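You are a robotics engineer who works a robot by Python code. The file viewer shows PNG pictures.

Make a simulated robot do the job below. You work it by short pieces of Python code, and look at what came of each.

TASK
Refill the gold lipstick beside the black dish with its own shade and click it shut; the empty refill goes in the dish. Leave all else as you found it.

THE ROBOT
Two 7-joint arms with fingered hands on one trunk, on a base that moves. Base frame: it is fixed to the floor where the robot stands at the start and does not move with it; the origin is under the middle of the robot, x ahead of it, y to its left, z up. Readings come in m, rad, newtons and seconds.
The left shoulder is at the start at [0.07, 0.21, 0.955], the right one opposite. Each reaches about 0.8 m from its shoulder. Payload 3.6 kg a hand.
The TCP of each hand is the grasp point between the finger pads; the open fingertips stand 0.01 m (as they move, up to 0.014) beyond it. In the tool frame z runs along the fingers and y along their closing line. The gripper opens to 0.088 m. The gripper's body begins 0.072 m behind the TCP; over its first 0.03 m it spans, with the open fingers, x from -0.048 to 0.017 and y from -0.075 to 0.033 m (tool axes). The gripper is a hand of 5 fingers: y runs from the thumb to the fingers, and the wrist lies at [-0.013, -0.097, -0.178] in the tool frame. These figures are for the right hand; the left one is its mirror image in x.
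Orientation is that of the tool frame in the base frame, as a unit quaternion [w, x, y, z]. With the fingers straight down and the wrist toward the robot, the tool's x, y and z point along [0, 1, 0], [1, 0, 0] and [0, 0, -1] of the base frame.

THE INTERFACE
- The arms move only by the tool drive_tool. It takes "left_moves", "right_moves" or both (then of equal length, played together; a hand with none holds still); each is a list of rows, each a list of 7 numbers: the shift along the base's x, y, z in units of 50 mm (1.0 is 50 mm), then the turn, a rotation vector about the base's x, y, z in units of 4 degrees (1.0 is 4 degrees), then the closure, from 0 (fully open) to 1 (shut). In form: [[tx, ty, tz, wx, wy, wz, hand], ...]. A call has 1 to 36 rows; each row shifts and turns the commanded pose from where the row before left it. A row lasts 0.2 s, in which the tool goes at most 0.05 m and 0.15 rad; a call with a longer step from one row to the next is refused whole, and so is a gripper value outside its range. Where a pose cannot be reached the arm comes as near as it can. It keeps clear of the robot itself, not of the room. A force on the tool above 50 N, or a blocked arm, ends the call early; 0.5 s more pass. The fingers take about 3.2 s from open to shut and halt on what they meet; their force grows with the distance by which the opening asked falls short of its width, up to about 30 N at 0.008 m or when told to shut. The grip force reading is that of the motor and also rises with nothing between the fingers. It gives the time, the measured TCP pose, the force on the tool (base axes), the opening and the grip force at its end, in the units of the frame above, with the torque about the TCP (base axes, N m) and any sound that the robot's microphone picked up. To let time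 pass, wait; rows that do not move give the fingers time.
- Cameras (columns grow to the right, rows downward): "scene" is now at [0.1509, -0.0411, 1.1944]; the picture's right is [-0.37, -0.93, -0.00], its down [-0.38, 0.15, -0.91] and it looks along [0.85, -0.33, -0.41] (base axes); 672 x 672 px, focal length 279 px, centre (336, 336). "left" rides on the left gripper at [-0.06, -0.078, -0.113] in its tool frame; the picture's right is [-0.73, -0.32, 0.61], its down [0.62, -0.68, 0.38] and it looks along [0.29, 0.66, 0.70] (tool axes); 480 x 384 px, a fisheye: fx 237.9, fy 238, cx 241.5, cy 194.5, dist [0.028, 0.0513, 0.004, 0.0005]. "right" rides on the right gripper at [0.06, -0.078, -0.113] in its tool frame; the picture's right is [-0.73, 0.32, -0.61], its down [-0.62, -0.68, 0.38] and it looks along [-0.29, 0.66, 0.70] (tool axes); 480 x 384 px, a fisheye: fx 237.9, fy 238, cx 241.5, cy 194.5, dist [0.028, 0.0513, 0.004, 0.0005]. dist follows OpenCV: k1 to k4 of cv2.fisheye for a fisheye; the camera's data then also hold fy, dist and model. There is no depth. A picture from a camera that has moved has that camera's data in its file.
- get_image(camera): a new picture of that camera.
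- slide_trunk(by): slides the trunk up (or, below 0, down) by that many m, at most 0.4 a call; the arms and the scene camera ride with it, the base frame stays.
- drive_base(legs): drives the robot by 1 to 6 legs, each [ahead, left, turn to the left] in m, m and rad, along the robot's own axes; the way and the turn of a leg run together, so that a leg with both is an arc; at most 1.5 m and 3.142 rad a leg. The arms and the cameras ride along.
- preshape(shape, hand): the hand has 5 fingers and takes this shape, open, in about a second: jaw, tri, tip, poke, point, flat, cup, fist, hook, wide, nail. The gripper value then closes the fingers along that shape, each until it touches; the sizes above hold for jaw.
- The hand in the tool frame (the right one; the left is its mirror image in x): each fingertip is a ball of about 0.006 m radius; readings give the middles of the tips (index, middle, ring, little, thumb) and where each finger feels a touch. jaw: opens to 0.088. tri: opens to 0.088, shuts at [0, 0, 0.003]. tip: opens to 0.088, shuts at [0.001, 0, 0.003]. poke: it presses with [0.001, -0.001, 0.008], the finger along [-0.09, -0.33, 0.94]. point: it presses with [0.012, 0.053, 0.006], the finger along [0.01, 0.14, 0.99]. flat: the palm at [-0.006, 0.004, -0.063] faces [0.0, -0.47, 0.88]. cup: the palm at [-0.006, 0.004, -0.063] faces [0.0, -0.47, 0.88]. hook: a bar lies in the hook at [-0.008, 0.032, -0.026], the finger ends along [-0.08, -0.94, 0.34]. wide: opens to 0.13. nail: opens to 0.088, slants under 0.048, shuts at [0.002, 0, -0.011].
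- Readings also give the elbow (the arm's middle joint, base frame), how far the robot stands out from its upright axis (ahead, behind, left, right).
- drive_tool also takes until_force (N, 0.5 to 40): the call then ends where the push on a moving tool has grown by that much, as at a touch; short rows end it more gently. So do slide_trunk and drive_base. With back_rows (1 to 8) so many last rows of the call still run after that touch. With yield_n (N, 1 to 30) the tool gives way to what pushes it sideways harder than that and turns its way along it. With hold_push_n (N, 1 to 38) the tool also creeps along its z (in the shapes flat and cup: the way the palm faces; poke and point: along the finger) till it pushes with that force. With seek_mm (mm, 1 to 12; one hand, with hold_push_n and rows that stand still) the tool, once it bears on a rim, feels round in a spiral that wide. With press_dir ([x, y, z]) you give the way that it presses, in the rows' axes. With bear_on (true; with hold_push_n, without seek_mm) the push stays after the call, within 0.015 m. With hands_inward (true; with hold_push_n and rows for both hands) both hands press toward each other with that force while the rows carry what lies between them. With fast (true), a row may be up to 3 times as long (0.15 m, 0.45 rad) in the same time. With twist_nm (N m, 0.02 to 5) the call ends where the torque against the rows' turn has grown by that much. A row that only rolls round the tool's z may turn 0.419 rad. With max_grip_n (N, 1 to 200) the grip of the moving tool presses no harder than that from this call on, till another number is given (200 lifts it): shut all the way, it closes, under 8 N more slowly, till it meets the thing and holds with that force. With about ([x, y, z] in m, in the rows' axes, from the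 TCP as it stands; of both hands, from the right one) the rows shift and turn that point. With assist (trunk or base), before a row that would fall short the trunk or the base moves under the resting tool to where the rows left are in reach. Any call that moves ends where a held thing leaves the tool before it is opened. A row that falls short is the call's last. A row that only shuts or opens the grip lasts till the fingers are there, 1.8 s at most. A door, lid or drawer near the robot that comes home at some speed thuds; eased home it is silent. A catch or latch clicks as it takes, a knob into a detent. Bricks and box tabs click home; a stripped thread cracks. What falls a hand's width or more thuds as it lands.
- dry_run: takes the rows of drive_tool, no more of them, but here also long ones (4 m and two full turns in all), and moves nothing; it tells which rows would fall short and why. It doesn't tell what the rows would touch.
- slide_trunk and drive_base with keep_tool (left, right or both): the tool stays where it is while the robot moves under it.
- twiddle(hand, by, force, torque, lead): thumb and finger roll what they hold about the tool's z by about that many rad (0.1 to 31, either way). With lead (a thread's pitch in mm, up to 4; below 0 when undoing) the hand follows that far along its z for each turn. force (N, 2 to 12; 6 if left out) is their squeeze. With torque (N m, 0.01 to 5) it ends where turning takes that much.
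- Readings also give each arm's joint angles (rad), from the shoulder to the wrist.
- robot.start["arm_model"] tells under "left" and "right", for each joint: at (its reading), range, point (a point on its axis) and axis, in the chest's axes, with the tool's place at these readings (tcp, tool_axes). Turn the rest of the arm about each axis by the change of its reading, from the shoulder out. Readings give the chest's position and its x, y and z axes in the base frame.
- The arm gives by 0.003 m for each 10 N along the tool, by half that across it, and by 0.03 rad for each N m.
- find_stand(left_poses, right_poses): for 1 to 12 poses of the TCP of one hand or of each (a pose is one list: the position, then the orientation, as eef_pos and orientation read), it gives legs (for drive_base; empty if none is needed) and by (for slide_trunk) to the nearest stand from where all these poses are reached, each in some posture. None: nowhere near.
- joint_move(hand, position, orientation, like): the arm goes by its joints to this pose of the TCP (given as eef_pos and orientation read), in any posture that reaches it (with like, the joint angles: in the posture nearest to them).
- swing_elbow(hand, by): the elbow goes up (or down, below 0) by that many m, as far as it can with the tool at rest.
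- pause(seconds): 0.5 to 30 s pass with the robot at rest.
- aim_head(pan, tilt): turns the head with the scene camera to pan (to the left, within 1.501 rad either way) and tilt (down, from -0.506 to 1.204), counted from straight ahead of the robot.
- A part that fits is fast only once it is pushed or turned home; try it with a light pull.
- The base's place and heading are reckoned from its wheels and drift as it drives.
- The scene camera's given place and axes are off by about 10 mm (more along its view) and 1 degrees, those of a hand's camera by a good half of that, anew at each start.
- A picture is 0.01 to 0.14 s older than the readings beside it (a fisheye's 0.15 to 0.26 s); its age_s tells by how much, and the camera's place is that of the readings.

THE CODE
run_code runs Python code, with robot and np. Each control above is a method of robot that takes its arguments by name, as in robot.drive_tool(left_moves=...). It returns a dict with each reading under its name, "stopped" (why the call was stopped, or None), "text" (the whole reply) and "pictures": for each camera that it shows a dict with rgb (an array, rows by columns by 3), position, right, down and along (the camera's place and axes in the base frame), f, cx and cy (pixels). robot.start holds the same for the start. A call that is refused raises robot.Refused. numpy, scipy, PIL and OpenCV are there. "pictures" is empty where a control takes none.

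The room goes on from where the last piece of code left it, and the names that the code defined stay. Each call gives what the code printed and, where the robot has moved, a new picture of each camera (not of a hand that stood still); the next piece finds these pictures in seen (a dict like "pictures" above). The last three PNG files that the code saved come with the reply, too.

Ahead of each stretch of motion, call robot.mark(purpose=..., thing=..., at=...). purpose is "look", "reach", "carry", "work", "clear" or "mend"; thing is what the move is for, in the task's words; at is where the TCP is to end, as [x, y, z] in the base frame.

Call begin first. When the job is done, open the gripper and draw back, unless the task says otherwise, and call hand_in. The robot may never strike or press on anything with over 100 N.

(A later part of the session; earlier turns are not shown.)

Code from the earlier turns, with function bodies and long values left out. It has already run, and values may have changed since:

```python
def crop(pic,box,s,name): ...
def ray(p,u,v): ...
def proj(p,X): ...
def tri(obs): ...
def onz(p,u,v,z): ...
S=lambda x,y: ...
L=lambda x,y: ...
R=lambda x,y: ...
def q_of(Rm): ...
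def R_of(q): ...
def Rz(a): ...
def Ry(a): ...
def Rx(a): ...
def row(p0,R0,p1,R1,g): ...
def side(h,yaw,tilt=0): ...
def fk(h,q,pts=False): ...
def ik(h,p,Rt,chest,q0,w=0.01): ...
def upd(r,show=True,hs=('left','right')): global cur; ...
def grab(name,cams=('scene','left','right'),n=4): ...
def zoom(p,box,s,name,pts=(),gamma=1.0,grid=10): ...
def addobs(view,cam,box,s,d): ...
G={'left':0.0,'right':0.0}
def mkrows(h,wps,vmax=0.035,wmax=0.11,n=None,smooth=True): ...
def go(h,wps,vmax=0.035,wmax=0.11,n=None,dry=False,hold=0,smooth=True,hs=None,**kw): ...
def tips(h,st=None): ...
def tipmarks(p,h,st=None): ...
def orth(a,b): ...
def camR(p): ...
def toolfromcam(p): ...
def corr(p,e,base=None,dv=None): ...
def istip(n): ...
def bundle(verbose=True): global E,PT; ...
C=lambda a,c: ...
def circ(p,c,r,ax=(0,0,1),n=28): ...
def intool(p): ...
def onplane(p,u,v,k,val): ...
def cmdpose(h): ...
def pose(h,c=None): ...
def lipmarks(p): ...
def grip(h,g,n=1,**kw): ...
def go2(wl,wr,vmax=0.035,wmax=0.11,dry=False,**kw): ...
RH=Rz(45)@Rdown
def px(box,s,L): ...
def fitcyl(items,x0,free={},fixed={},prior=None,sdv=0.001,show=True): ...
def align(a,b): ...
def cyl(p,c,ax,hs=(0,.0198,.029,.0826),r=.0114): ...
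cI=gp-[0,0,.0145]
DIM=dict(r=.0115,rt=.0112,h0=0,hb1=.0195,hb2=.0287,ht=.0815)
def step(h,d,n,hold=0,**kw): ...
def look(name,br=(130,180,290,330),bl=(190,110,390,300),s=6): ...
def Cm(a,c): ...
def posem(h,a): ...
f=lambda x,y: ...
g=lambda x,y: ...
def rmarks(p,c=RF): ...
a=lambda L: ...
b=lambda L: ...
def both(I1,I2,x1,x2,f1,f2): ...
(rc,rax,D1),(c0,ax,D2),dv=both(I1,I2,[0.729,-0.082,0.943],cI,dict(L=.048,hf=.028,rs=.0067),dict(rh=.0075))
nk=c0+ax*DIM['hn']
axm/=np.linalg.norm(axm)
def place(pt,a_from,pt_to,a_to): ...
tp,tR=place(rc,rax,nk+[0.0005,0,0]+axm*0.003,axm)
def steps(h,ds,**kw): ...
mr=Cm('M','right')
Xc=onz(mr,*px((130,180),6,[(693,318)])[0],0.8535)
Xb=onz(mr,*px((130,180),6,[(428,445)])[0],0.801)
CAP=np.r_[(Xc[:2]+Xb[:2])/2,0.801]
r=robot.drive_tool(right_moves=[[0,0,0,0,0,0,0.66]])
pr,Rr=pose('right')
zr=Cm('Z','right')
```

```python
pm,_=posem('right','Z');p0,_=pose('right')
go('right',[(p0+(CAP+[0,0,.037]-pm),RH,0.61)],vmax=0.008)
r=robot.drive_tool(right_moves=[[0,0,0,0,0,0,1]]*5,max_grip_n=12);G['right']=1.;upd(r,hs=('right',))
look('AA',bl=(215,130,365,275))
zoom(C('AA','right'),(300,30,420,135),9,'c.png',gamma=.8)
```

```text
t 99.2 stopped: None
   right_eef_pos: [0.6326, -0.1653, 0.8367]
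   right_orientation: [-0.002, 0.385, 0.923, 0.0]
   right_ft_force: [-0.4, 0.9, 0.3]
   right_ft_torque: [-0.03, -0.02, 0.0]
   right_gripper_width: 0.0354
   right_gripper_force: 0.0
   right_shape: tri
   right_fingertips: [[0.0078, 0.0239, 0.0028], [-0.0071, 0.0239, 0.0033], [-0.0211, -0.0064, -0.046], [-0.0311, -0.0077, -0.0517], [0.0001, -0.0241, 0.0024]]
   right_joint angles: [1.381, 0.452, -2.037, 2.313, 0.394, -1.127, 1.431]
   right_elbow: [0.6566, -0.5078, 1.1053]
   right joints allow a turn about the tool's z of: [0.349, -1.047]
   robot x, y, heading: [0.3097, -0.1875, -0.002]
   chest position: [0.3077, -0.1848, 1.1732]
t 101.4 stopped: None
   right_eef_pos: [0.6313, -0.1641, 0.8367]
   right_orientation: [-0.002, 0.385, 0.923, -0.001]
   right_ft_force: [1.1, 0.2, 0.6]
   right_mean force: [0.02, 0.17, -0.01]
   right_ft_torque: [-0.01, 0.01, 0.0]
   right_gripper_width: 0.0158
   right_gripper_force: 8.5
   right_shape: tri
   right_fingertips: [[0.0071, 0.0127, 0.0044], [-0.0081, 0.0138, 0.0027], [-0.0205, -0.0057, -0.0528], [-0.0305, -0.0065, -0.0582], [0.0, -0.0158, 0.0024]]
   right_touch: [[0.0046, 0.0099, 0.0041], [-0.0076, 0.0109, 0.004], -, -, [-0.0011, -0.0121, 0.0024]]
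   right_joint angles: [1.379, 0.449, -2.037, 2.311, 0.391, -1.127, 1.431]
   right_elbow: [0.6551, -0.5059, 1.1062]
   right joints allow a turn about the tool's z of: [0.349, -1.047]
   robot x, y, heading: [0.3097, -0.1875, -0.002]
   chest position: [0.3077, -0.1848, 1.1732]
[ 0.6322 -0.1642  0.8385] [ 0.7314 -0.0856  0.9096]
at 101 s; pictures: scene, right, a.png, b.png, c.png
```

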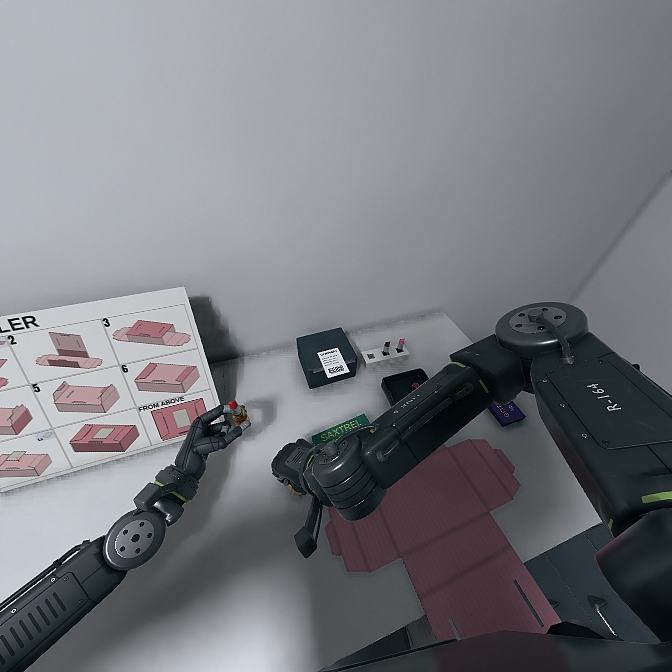

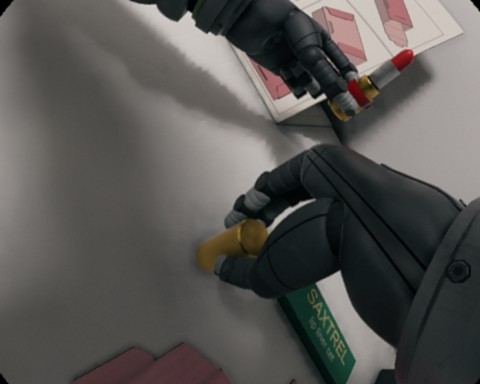

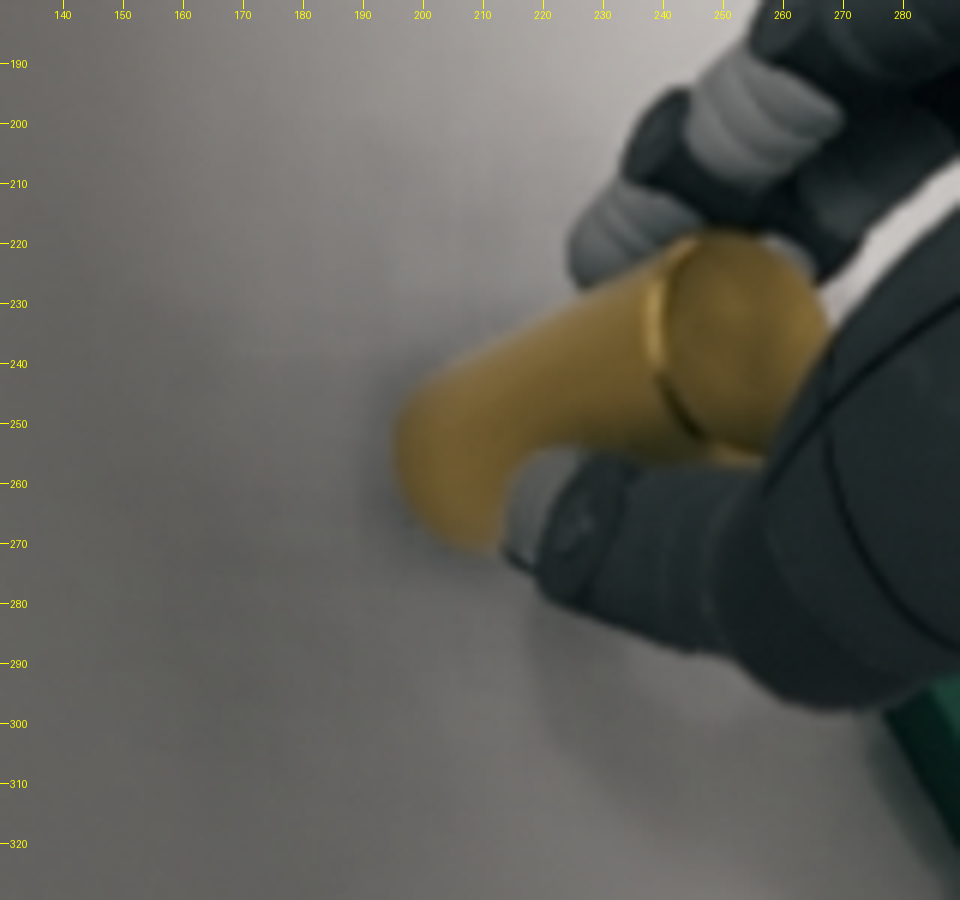

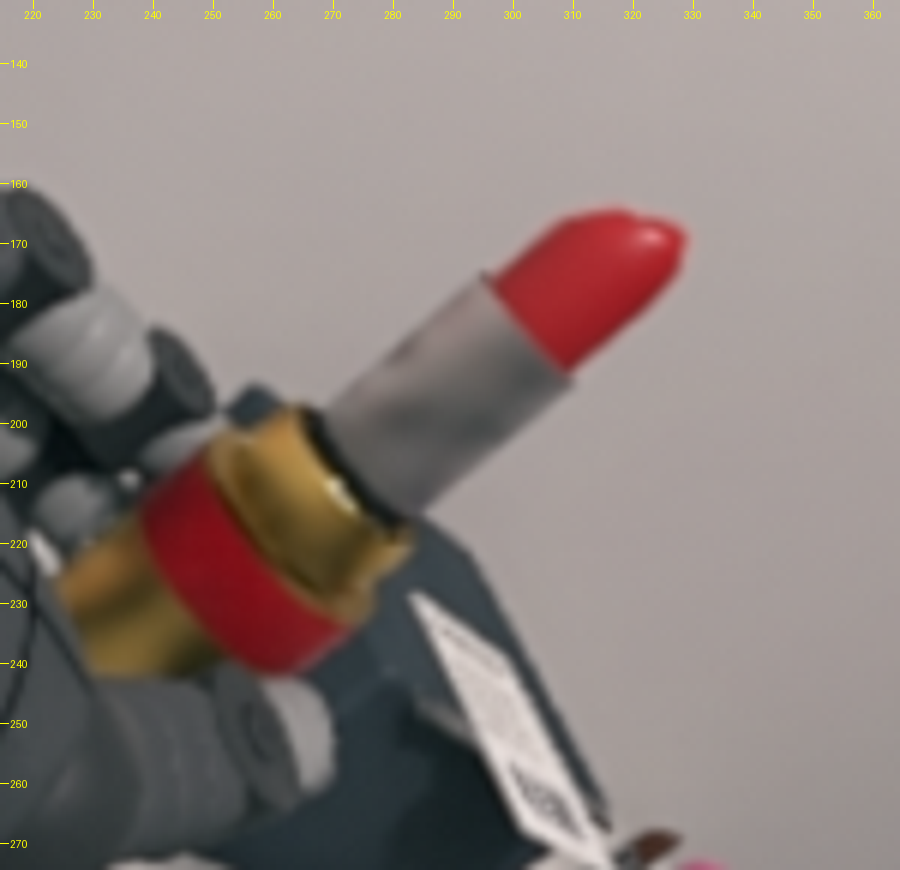

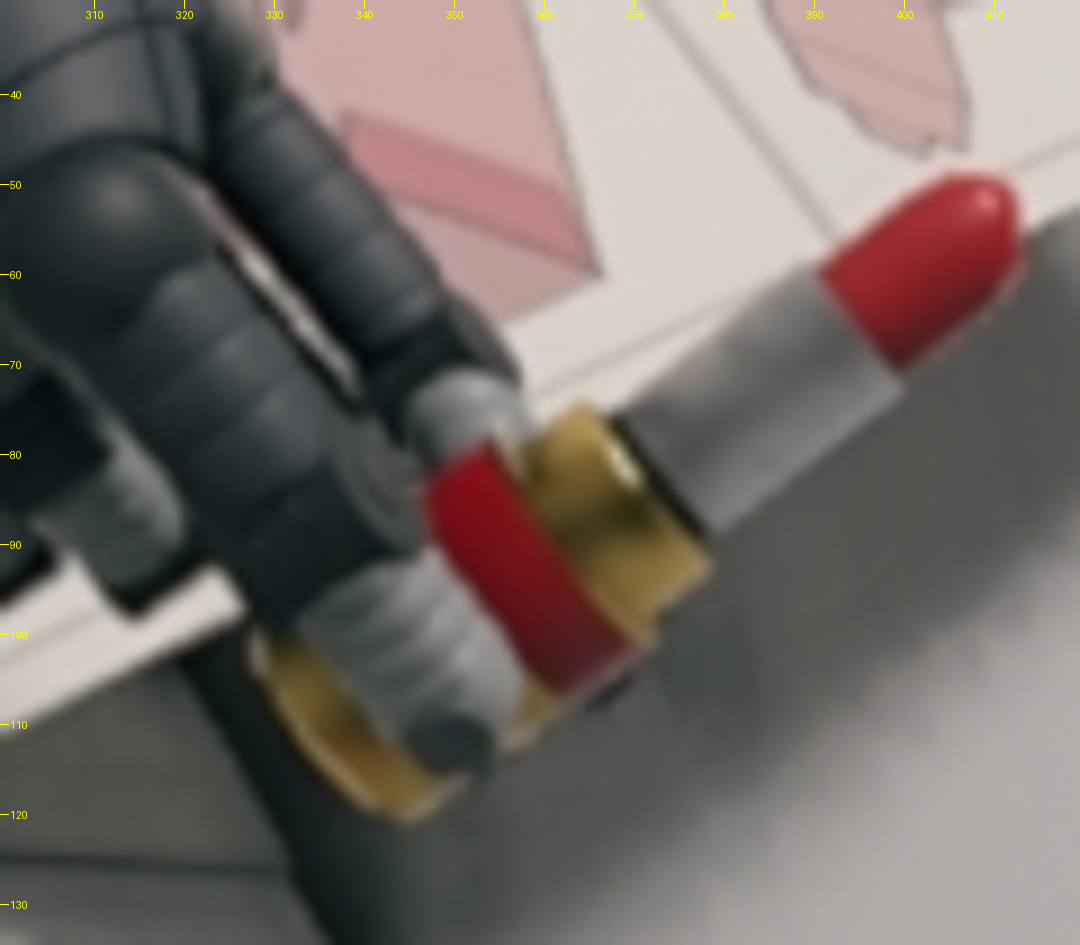

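```python
lr,ll=Cm('AA','right'),Cm('AA','left');a=lambda L:px((300,30),9,L);b=lambda L:px((215,130),6,L)
c0,ax,D=fitcyl([(lr,'axis',0,'hs',a([(859,326)])),(lr,'axis',0,'hn',a([(648,483)])),(lr,'side','rs',0,a([(780,285),(700,349),(650,389),(880,411),(810,464),(740,517)])),(lr,'side','r',0,a([(450,800),(540,730),(600,682),(445,464)])),(lr,'axis',0,'h0',a([(332,732)])),
 (ll,'axis',0,'hs',b([(530,325)])),(ll,'axis',0,'hn',b([(360,470)])),(ll,'side','rs',0,b([(460,289),(400,339),(340,390),(555,400),(495,450),(435,500)])),(ll,'side','r',0,b([(110,532),(75,562),(180,472),(330,645)])),(ll,'side','rn',0,b([(270,416),(395,566)])),
 (ll,'ring','r','hb1',b([(141,525),(186,603),(250,668)])),(ll,'ring','r','hb2',b([(208,463),(258,545),(325,613)]))],
 cI,fixed=DIM,free=dict(hs=.06),sdv=.0008)
print('bullet tip h',(tri([(lr,*a([(1000,190)])[0]),(ll,*b([(683,228)])[0])])[0]-c0)@ax)
AAfit=(c0,ax)
R2=align(RH@np.array([0,0.02,-1]),ax)@RH;cT=np.array([0,-0.002,0.037]);t2=c0+ax*0.089-R2@cT
pr,Rr=pose('right')
W=[(pr+[0,0,0.03],None,None),(pr+[0,0,0.12],None,None),([0.67,-0.135,1.03],R2,None),(t2+ax*0.012,R2,None),(t2,R2,None)]
t=robot.dry_run(right_moves=mkrows('right',W,0.02))['text'];print(t2,t)
if t.startswith('every') and ax[2]>.99:
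    robot.mark(purpose="carry",thing="gold lipstick's cap",at=[float(x) for x in t2])
    go('right',W,vmax=0.02)
    look('AB',br=(140,200,280,310),bl=(215,70,435,270),s=6)
    zoom(C('AB','scene'),(195,360,275,440),11,'c.png',gamma=.8)
```

```text
c [ 0.7301 -0.0828  0.8953] ax [-0.0239  0.0437  0.9988] {'hs': 0.0602} dv [ 0.0001  0.0011 -0.0009] rms 0.36
[-0.4  0.2  0.3  0.2 -0.2 -0.2 -0.3 -0.1 -0.   0.1  0.6  0.2 -0.2  1.5  0.1 -0.2  0.1 -0.3 -0.5  0.3 -0.1  0.2  0.3  0.1  0.   0.1  0.   0.1 -0.2  0.1  0.1
 -0.2 -0.4  0.5 -0.4 -0.4  0.5 -0.3  0.   0.6 -0.4]
bullet tip h 0.07681548924010212
[ 0.7279 -0.0764  1.0212] every row is in reach
right fingertips at the last pose, as now bent (base frame): [[0.732, -0.063, 1.015], [0.743, -0.072, 1.017], [0.736, -0.094, 1.073], [0.743, -0.1, 1.079], [0.717, -0.088, 1.017]]
t 105.4 stopped: None
   right_eef_pos: [0.7289, -0.0773, 1.0213]
   right_orientation: [0.022, 0.383, 0.923, -0.006]
   right_ft_force: [0.3, -0.3, 0.0]
   right_ft_torque: [0.02, 0.03, 0.03]
   right_gripper_width: 0.0146
   right_gripper_force: 8.6
   right_shape: tri
   right_fingertips: [[0.0084, 0.0125, 0.0028], [-0.0073, 0.0135, 0.0036], [-0.0211, -0.004, -0.0547], [-0.0309, -0.0049, -0.0596], [-0.0009, -0.0158, 0.0029]]
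   right_touch: [[0.0055, 0.0083, 0.0032], [-0.0073, 0.0106, 0.0043], -, -, [-0.0016, -0.0121, 0.0032]]
   right_joint angles: [1.777, 0.234, -1.686, 1.984, 1.121, -1.119, 1.108]
   right_elbow: [0.6742, -0.4405, 1.237]
   right joints allow a turn about the tool's z of: [1.222, -1.92]
   robot x, y, heading: [0.3097, -0.1875, -0.002]
   chest position: [0.3082, -0.1861, 1.1758]
[ 0.7287 -0.077   1.0208] [ 0.7313 -0.0854  0.9095]
at 105 s; pictures: scene, right, a.png, b.png, c.png
```

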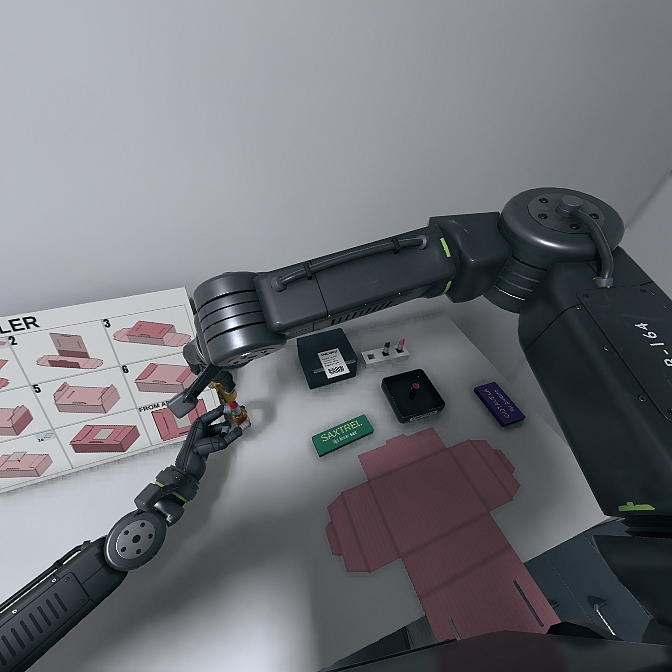

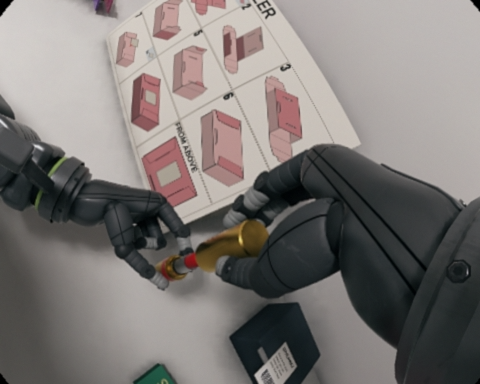

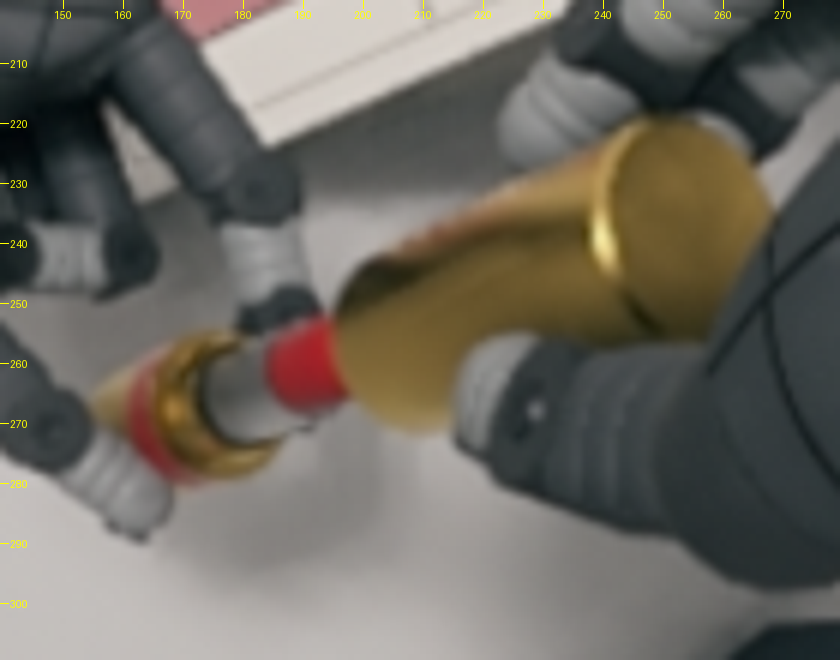

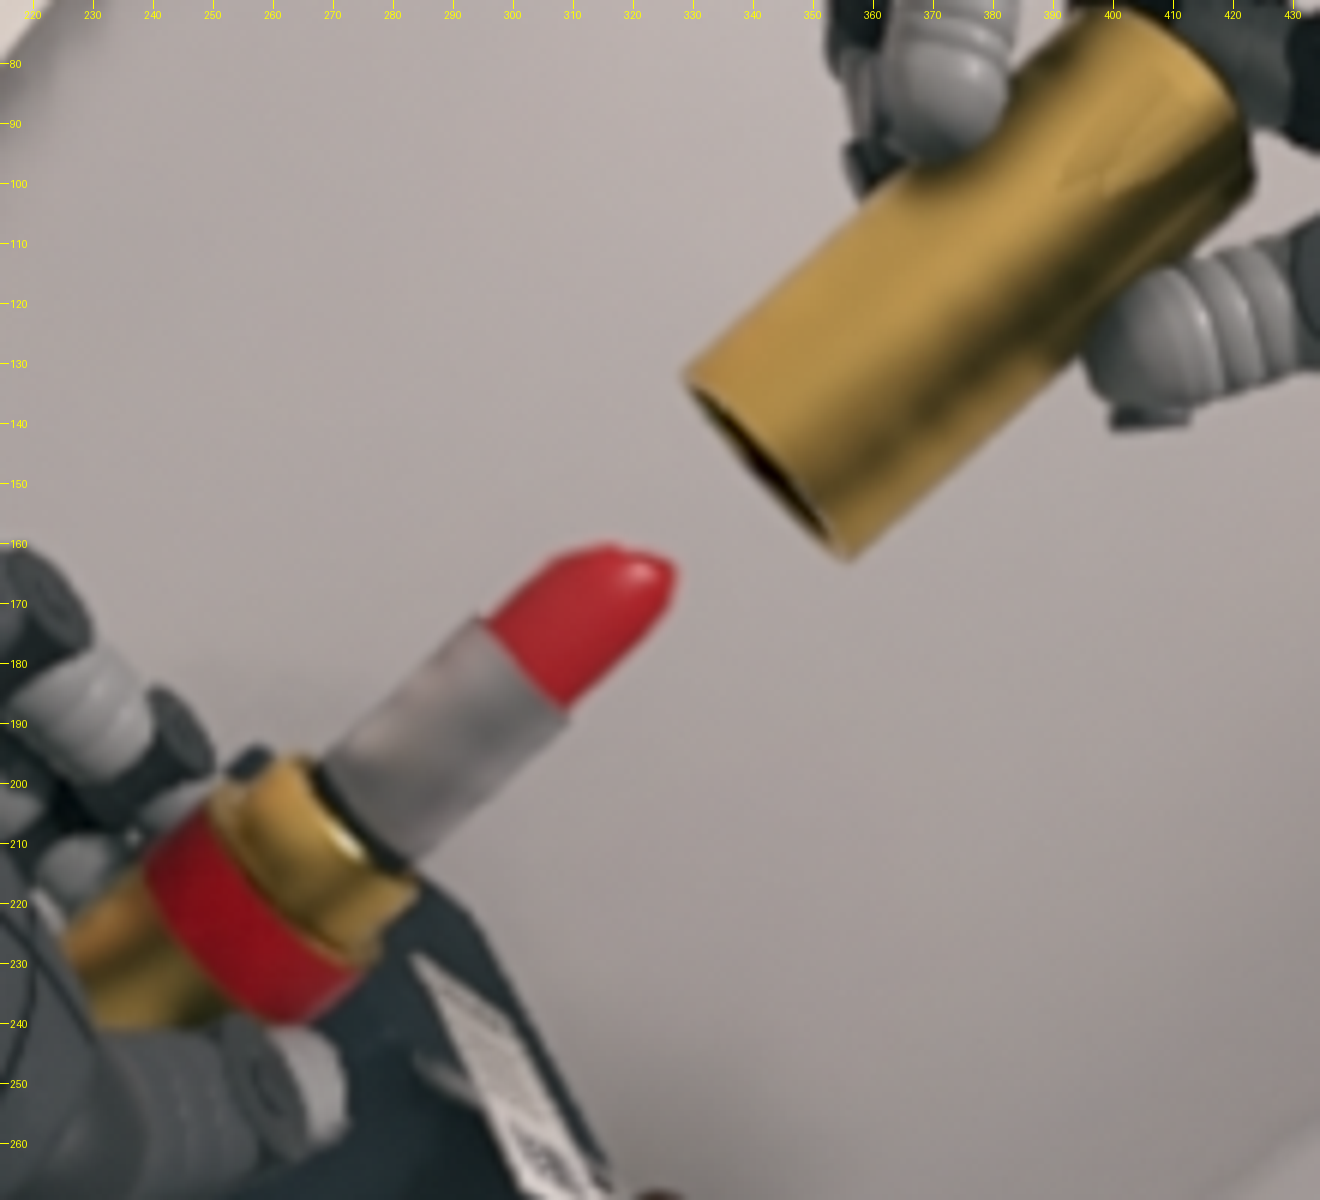

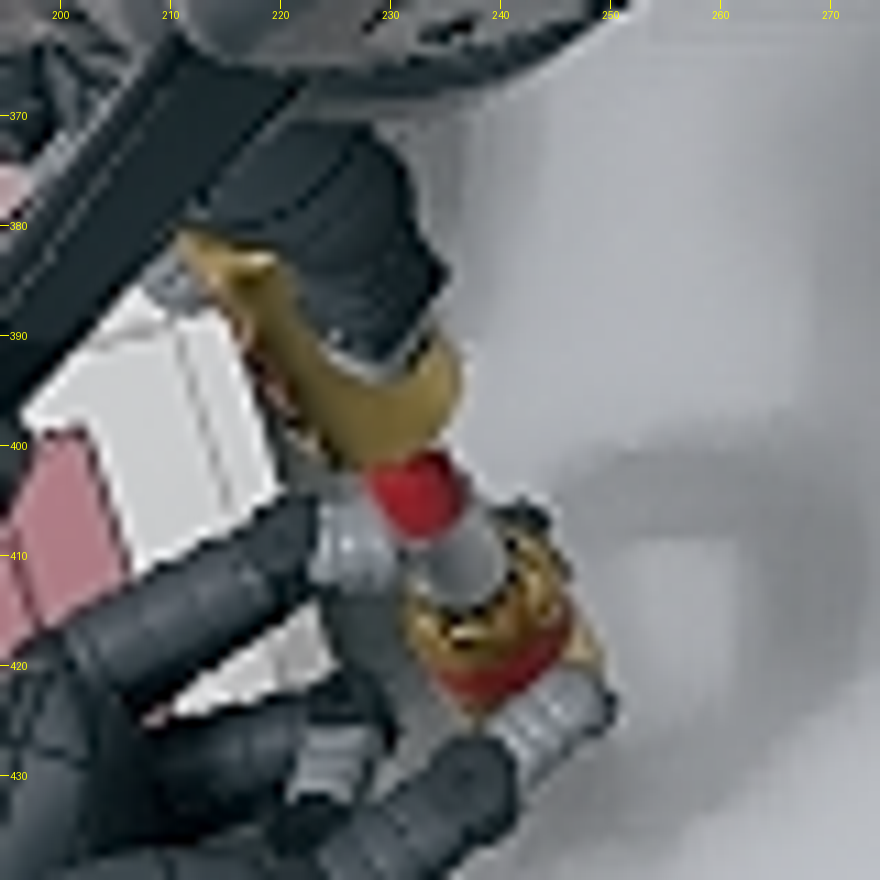

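```python
wr,wl=Cm('AB','right'),Cm('AB','left');a=lambda L:px((140,200),6,L);b=lambda L:px((215,70),6,L)
I1=[(wr,'side','r',0,a([(600,142),(520,181),(440,222),(390,250)])),(wr,'ring','r','h0',a([(333,335),(350,395),(400,432),(440,433),(350,280)])),(wr,'ring','rt','L',a([(665,114),(730,140),(770,200)])),
 (wl,'axis',0,'h0',b([(764,470)])),(wl,'side','r',0,b([(710,344),(780,277),(850,211),(1060,35),(880,536),(970,456),(1060,376),(1225,226)])),(wl,'ring','rt','L',b([(1150,17),(1210,70),(1248,140)]))]
I2=[(wr,'axis',0,'hs',a([(305,366)])),(wr,'ring','rs','hf',a([(203,400),(218,432),(250,443)])),(wr,'ring','r','hb1',a([(128,420),(146,465),(175,484)])),(wr,'side','r',0,a([(110,382),(150,352)])),(wr,'ring','r','hb3',a([(215,329),(240,477)])),
 (wl,'axis',0,'hs',b([(524,663)])),(wl,'axis',0,'hn',b([(363,821)])),(wl,'side','rs',0,b([(450,636),(400,683),(350,730),(545,742),(490,793),(440,838)])),(wl,'side','r',0,b([(110,886),(80,912),(180,826),(340,995)])),
 (wl,'ring','r','hb1',b([(145,880),(195,958),(260,1017)])),(wl,'ring','r','hb2',b([(209,815),(262,897),(335,962)]))]
DIM['hb3']=.0305
(cc,cax,D1),(c0,ax,D2),dv=both(I1,I2,[0.729,-0.079,0.984],cI,dict(L=.052),dict(hf=.0395))
bt=c0+ax*.075;e=cc-bt;print('bullet top',bt,'height',e@ax,'lateral',e-ax*(e@ax),'angle',np.degrees(np.arccos(ax@cax)))
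print('before',AAfit[0]+AAfit[1]*.075)
```

```text
dv [-0.0007  0.0012 -0.001 ] [-0.0015  0.001  -0.0009]
c [ 0.7301 -0.0793  0.9849] ax [-0.0398  0.0483  0.998 ] {'L': 0.0524} dv [0. 0. 0.] rms 0.49
[-0.4 -0.   0.1 -0.2  0.  -0.6 -0.4 -0.1  0.3 -0.1 -0.1  0.2 -0.3  0.   0.7  1.2  1.5 -0.2  0.3  0.2  0.3  0.3  0.7  0.1 -0.9  0.   0.   0. ]
c [ 0.73   -0.0827  0.8962] ax [-0.0002  0.0651  0.9979] {'hf': 0.0395} dv [-0. -0. -0.] rms 0.41
[-0.2  0.5  0.3 -0.3 -0.4  0.5  0.1  0.1 -0.3  0.8 -0.7  0.  -0.2  0.5 -0.9 -0.6 -0.2 -0.2 -0.2 -0.4 -0.2 -0.1  0.3  0.5 -0.4  0.9 -0.3  0.4 -0.2 -0.5 -0.
 -0.5 -0.  -0.  -0. ]
bullet top [ 0.73   -0.0778  0.971 ] height 0.013740264501771182 lateral [ 0.0001 -0.0024  0.0002] angle 2.464755919899164
before [ 0.7283 -0.0795  0.9702]
at 105 s; pictures: none, as the robot has not moved
```

```python
axm=0.6*ax+0.4*AAfit[1];axm/=np.linalg.norm(axm);cm=0.6*c0+0.4*AAfit[0]
tp,tR=place(cc,cax,cm+axm*0.083,axm)
robot.mark(purpose="work",thing="gold lipstick's cap",at=[float(x) for x in tp-axm*0.0525])
go('right',[(tp,tR,None),(tp-axm*0.040,tR,None)],vmax=0.004,until_force=2.5,smooth=False)
look('AC',br=(160,205,280,295),bl=(215,115,380,265),s=8)
```

```text
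t 108.6 stopped: None
   right_eef_pos: [0.7278, -0.0772, 0.9733]
   right_orientation: [0.01, 0.382, 0.924, -0.015]
   right_ft_force: [0.0, -0.5, 0.1]
   right_ft_torque: [0.01, -0.02, 0.01]
   right_gripper_width: 0.0147
   right_gripper_force: 8.5
   right_shape: tri
   right_fingertips: [[0.0084, 0.0125, 0.0028], [-0.0073, 0.0135, 0.0036], [-0.0211, -0.004, -0.0547], [-0.0309, -0.0049, -0.0596], [0.0001, -0.016, 0.0032]]
   right_touch: [[0.0056, 0.0086, 0.0027], [-0.0056, 0.0107, 0.0049], -, -, [0.0001, -0.0122, 0.0032]]
   right_joint angles: [1.698, 0.218, -1.758, 1.962, 1.037, -1.075, 1.134]
   right_elbow: [0.6808, -0.4346, 1.2102]
   right joints allow a turn about the tool's z of: [1.396, -1.92]
   robot x, y, heading: [0.3097, -0.1875, -0.002]
   chest position: [0.3094, -0.1845, 1.1748]
[ 0.7285 -0.0774  0.9742] [ 0.7313 -0.0853  0.9096]
at 109 s; pictures: scene, right, a.png, b.png
```

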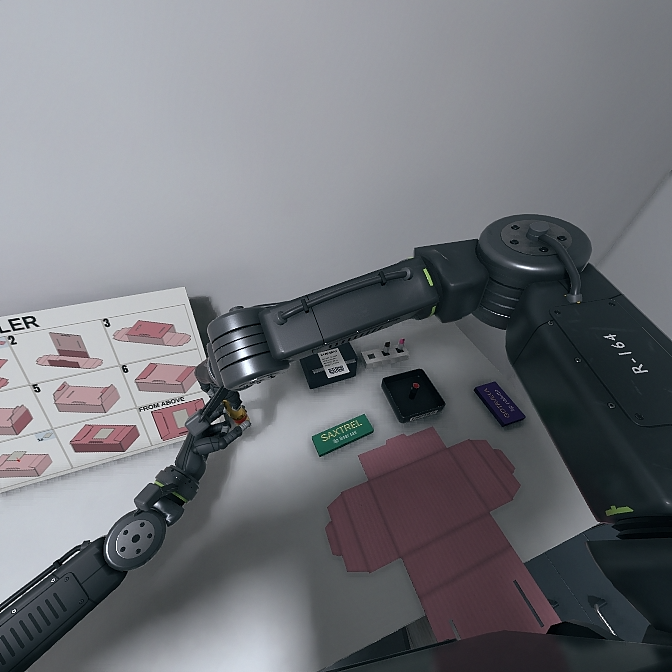

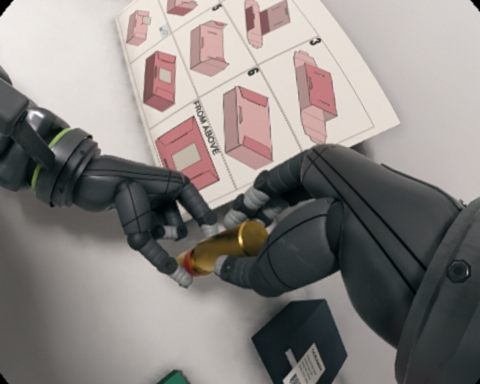

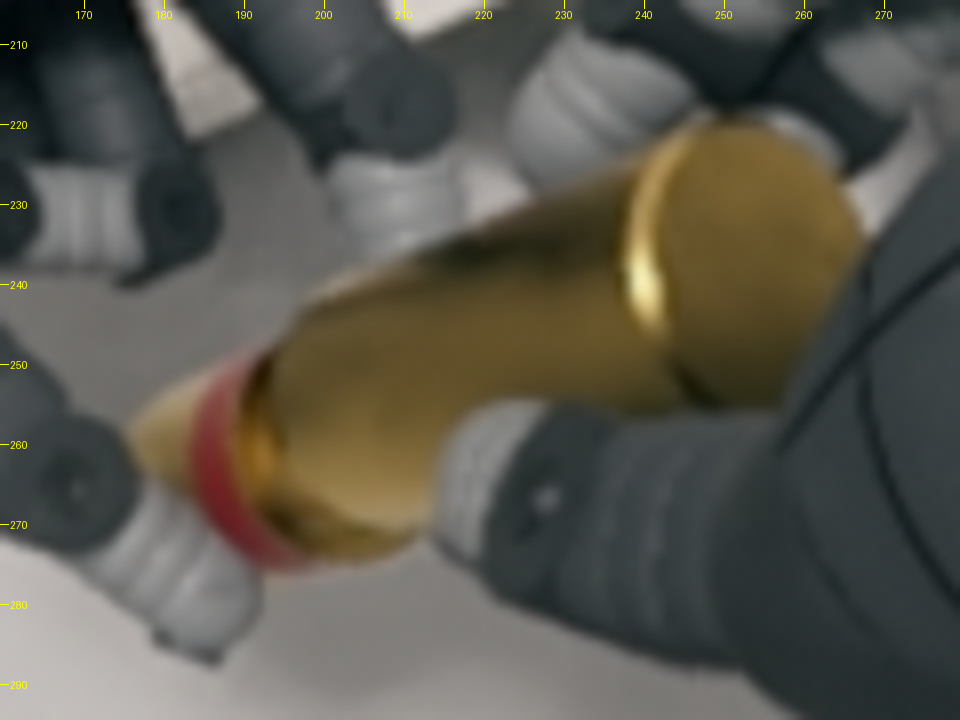

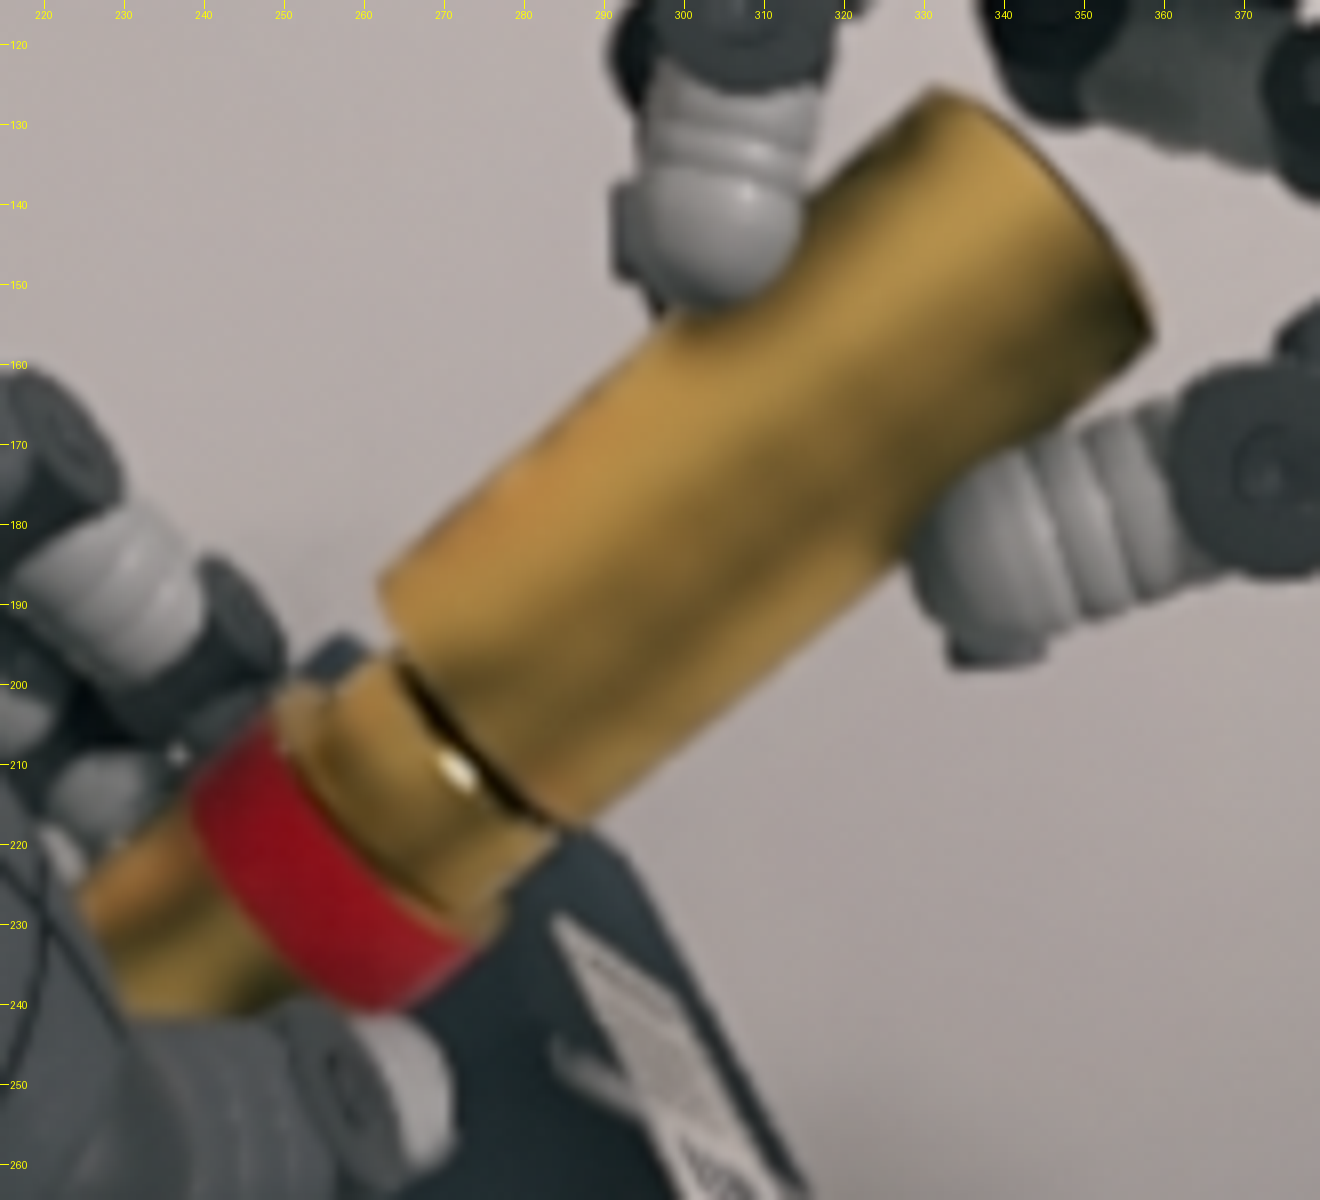

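```python
steps('right',[[-0.0004,-0.0008,0],[-0.00035,-0.0008,-0.0003]]+[-axm*0.0015]*9,until_force=7)
look('AD',br=(160,205,280,295),bl=(215,115,380,265),s=8)
```

```text
t 111.4 stopped: None
   left_eef_pos: [0.7303, -0.0855, 0.9088]
   left_orientation: [0.58, 0.407, 0.578, -0.405]
   left_ft_force: [0.9, -1.1, -0.3]
   left_ft_torque: [-0.02, 0.0, 0.01]
   left_gripper_width: 0.0156
   left_gripper_force: 17.6
   left_shape: tri
   left_fingertips: [[-0.0071, 0.0129, 0.0033], [0.0074, 0.0134, 0.0031], [0.0215, -0.004, -0.0548], [0.0313, -0.0044, -0.0583], [0.0007, -0.0149, 0.0019]]
   left_touch: [[-0.0071, 0.0102, 0.0019], [0.0066, 0.0114, 0.0021], -, -, [0.0009, -0.0103, 0.0005]]
   left_joint angles: [-0.12, 0.88, -0.656, 2.119, 1.621, 0.304, 0.532]
   left_elbow: [0.3719, 0.2485, 0.963]
   right_eef_pos: [0.7276, -0.0797, 0.9607]
   right_orientation: [0.01, 0.382, 0.924, -0.015]
   right_ft_force: [-1.1, 0.3, 4.8]
   right_ft_torque: [0.02, 0.0, 0.01]
   right_gripper_width: 0.0165
   right_gripper_force: 12.1
   right_shape: tri
   right_fingertips: [[0.0073, 0.0136, 0.0029], [-0.0071, 0.0139, 0.003], [-0.0211, -0.004, -0.0547], [-0.0309, -0.0049, -0.0596], [0.0007, -0.0157, 0.0018]]
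   right_touch: [[0.005, 0.0103, 0.0026], [-0.0063, 0.0106, 0.003], -, -, [-0.0006, -0.0127, 0.0017]]
   right_joint angles: [1.674, 0.223, -1.775, 1.97, 0.997, -1.068, 1.148]
   right_elbow: [0.6801, -0.4367, 1.2014]
   right joints allow a turn about the tool's z of: [1.396, -2.094]
   robot x, y, heading: [0.3097, -0.1875, -0.002]
   chest position: [0.3094, -0.1845, 1.1748]
[ 0.7274 -0.0782  0.9622] [ 0.7317 -0.084   0.9111]
at 111 s; pictures: scene, right, a.png, b.png
```

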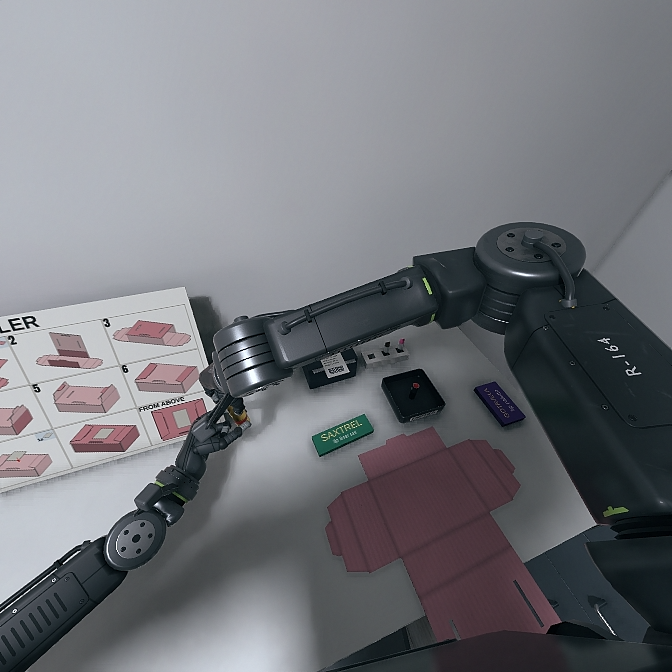

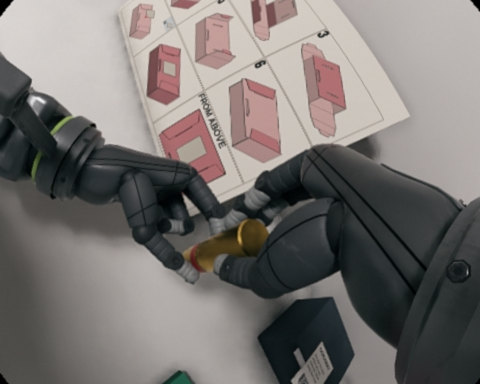

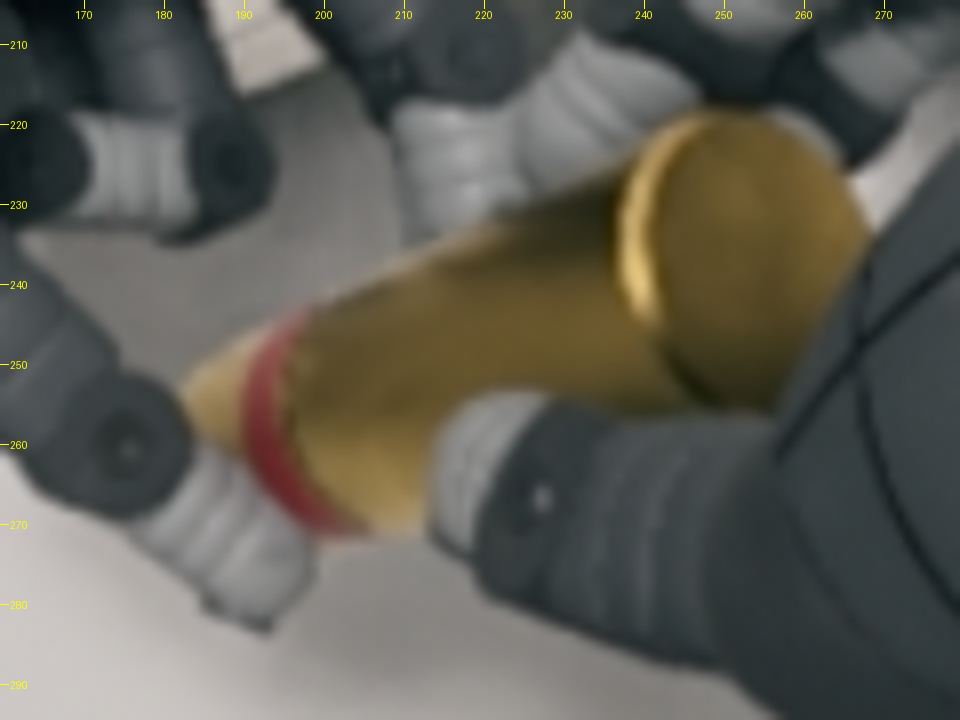

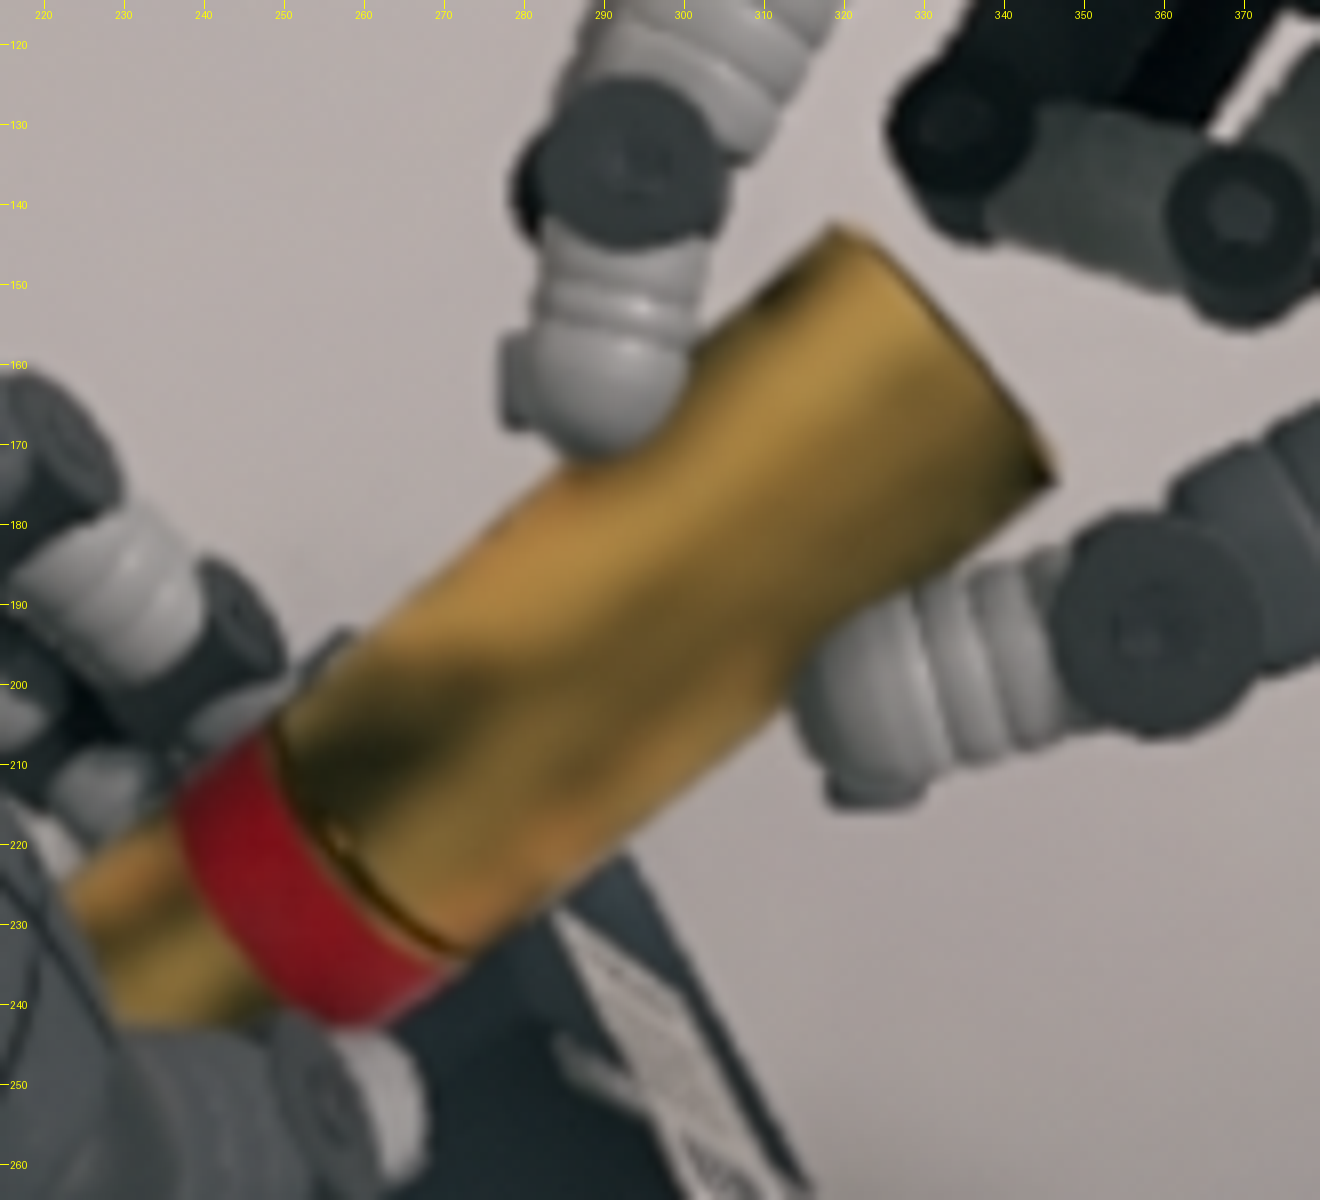

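```python
axp=np.array([-0.02,0.07,1]);axp/=np.linalg.norm(axp)
steps('right',[-axp*0.001]*4,until_force=7)
look('AE',br=(160,205,280,295),bl=(215,115,380,265),s=8)
```

```text
t 112.5 stopped: None
   left_eef_pos: [0.7304, -0.0857, 0.9084]
   left_orientation: [0.58, 0.407, 0.578, -0.405]
   left_ft_force: [0.4, -1.1, -1.8]
   left_ft_torque: [0.02, 0.03, 0.01]
   left_gripper_width: 0.0156
   left_gripper_force: 18.0
   left_shape: tri
   left_fingertips: [[-0.0071, 0.0129, 0.0033], [0.0074, 0.0134, 0.0031], [0.0215, -0.004, -0.0548], [0.0313, -0.0044, -0.0583], [0.0018, -0.0145, 0.0021]]
   left_touch: [[-0.0068, 0.0098, 0.0019], [0.0072, 0.0109, 0.0018], -, -, [0.0005, -0.011, 0.0006]]
   left_joint angles: [-0.119, 0.878, -0.656, 2.119, 1.62, 0.304, 0.534]
   left_elbow: [0.3726, 0.2511, 0.9637]
   right_eef_pos: [0.727, -0.0805, 0.9583]
   right_orientation: [0.011, 0.383, 0.924, -0.014]
   right_ft_force: [-0.3, 0.9, 7.2]
   right_ft_torque: [0.01, -0.04, 0.02]
   right_gripper_width: 0.0165
   right_gripper_force: 12.0
   right_shape: tri
   right_fingertips: [[0.0073, 0.0136, 0.0029], [-0.0085, 0.0146, 0.0029], [-0.0211, -0.004, -0.0547], [-0.0309, -0.0049, -0.0596], [0.0007, -0.0146, 0.0018]]
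   right_touch: [[0.005, 0.0105, 0.0034], [-0.0075, 0.011, 0.0033], -, -, [-0.0005, -0.0117, 0.0019]]
   right_joint angles: [1.667, 0.223, -1.778, 1.97, 0.988, -1.066, 1.15]
   right_elbow: [0.6821, -0.4391, 1.1977]
   right joints allow a turn about the tool's z of: [1.396, -2.094]
   robot x, y, heading: [0.3097, -0.1875, -0.002]
   chest position: [0.3094, -0.1846, 1.1748]
[ 0.7276 -0.0796  0.9586] [ 0.7317 -0.0842  0.9107]
at 113 s; pictures: scene, a.png, b.png
```

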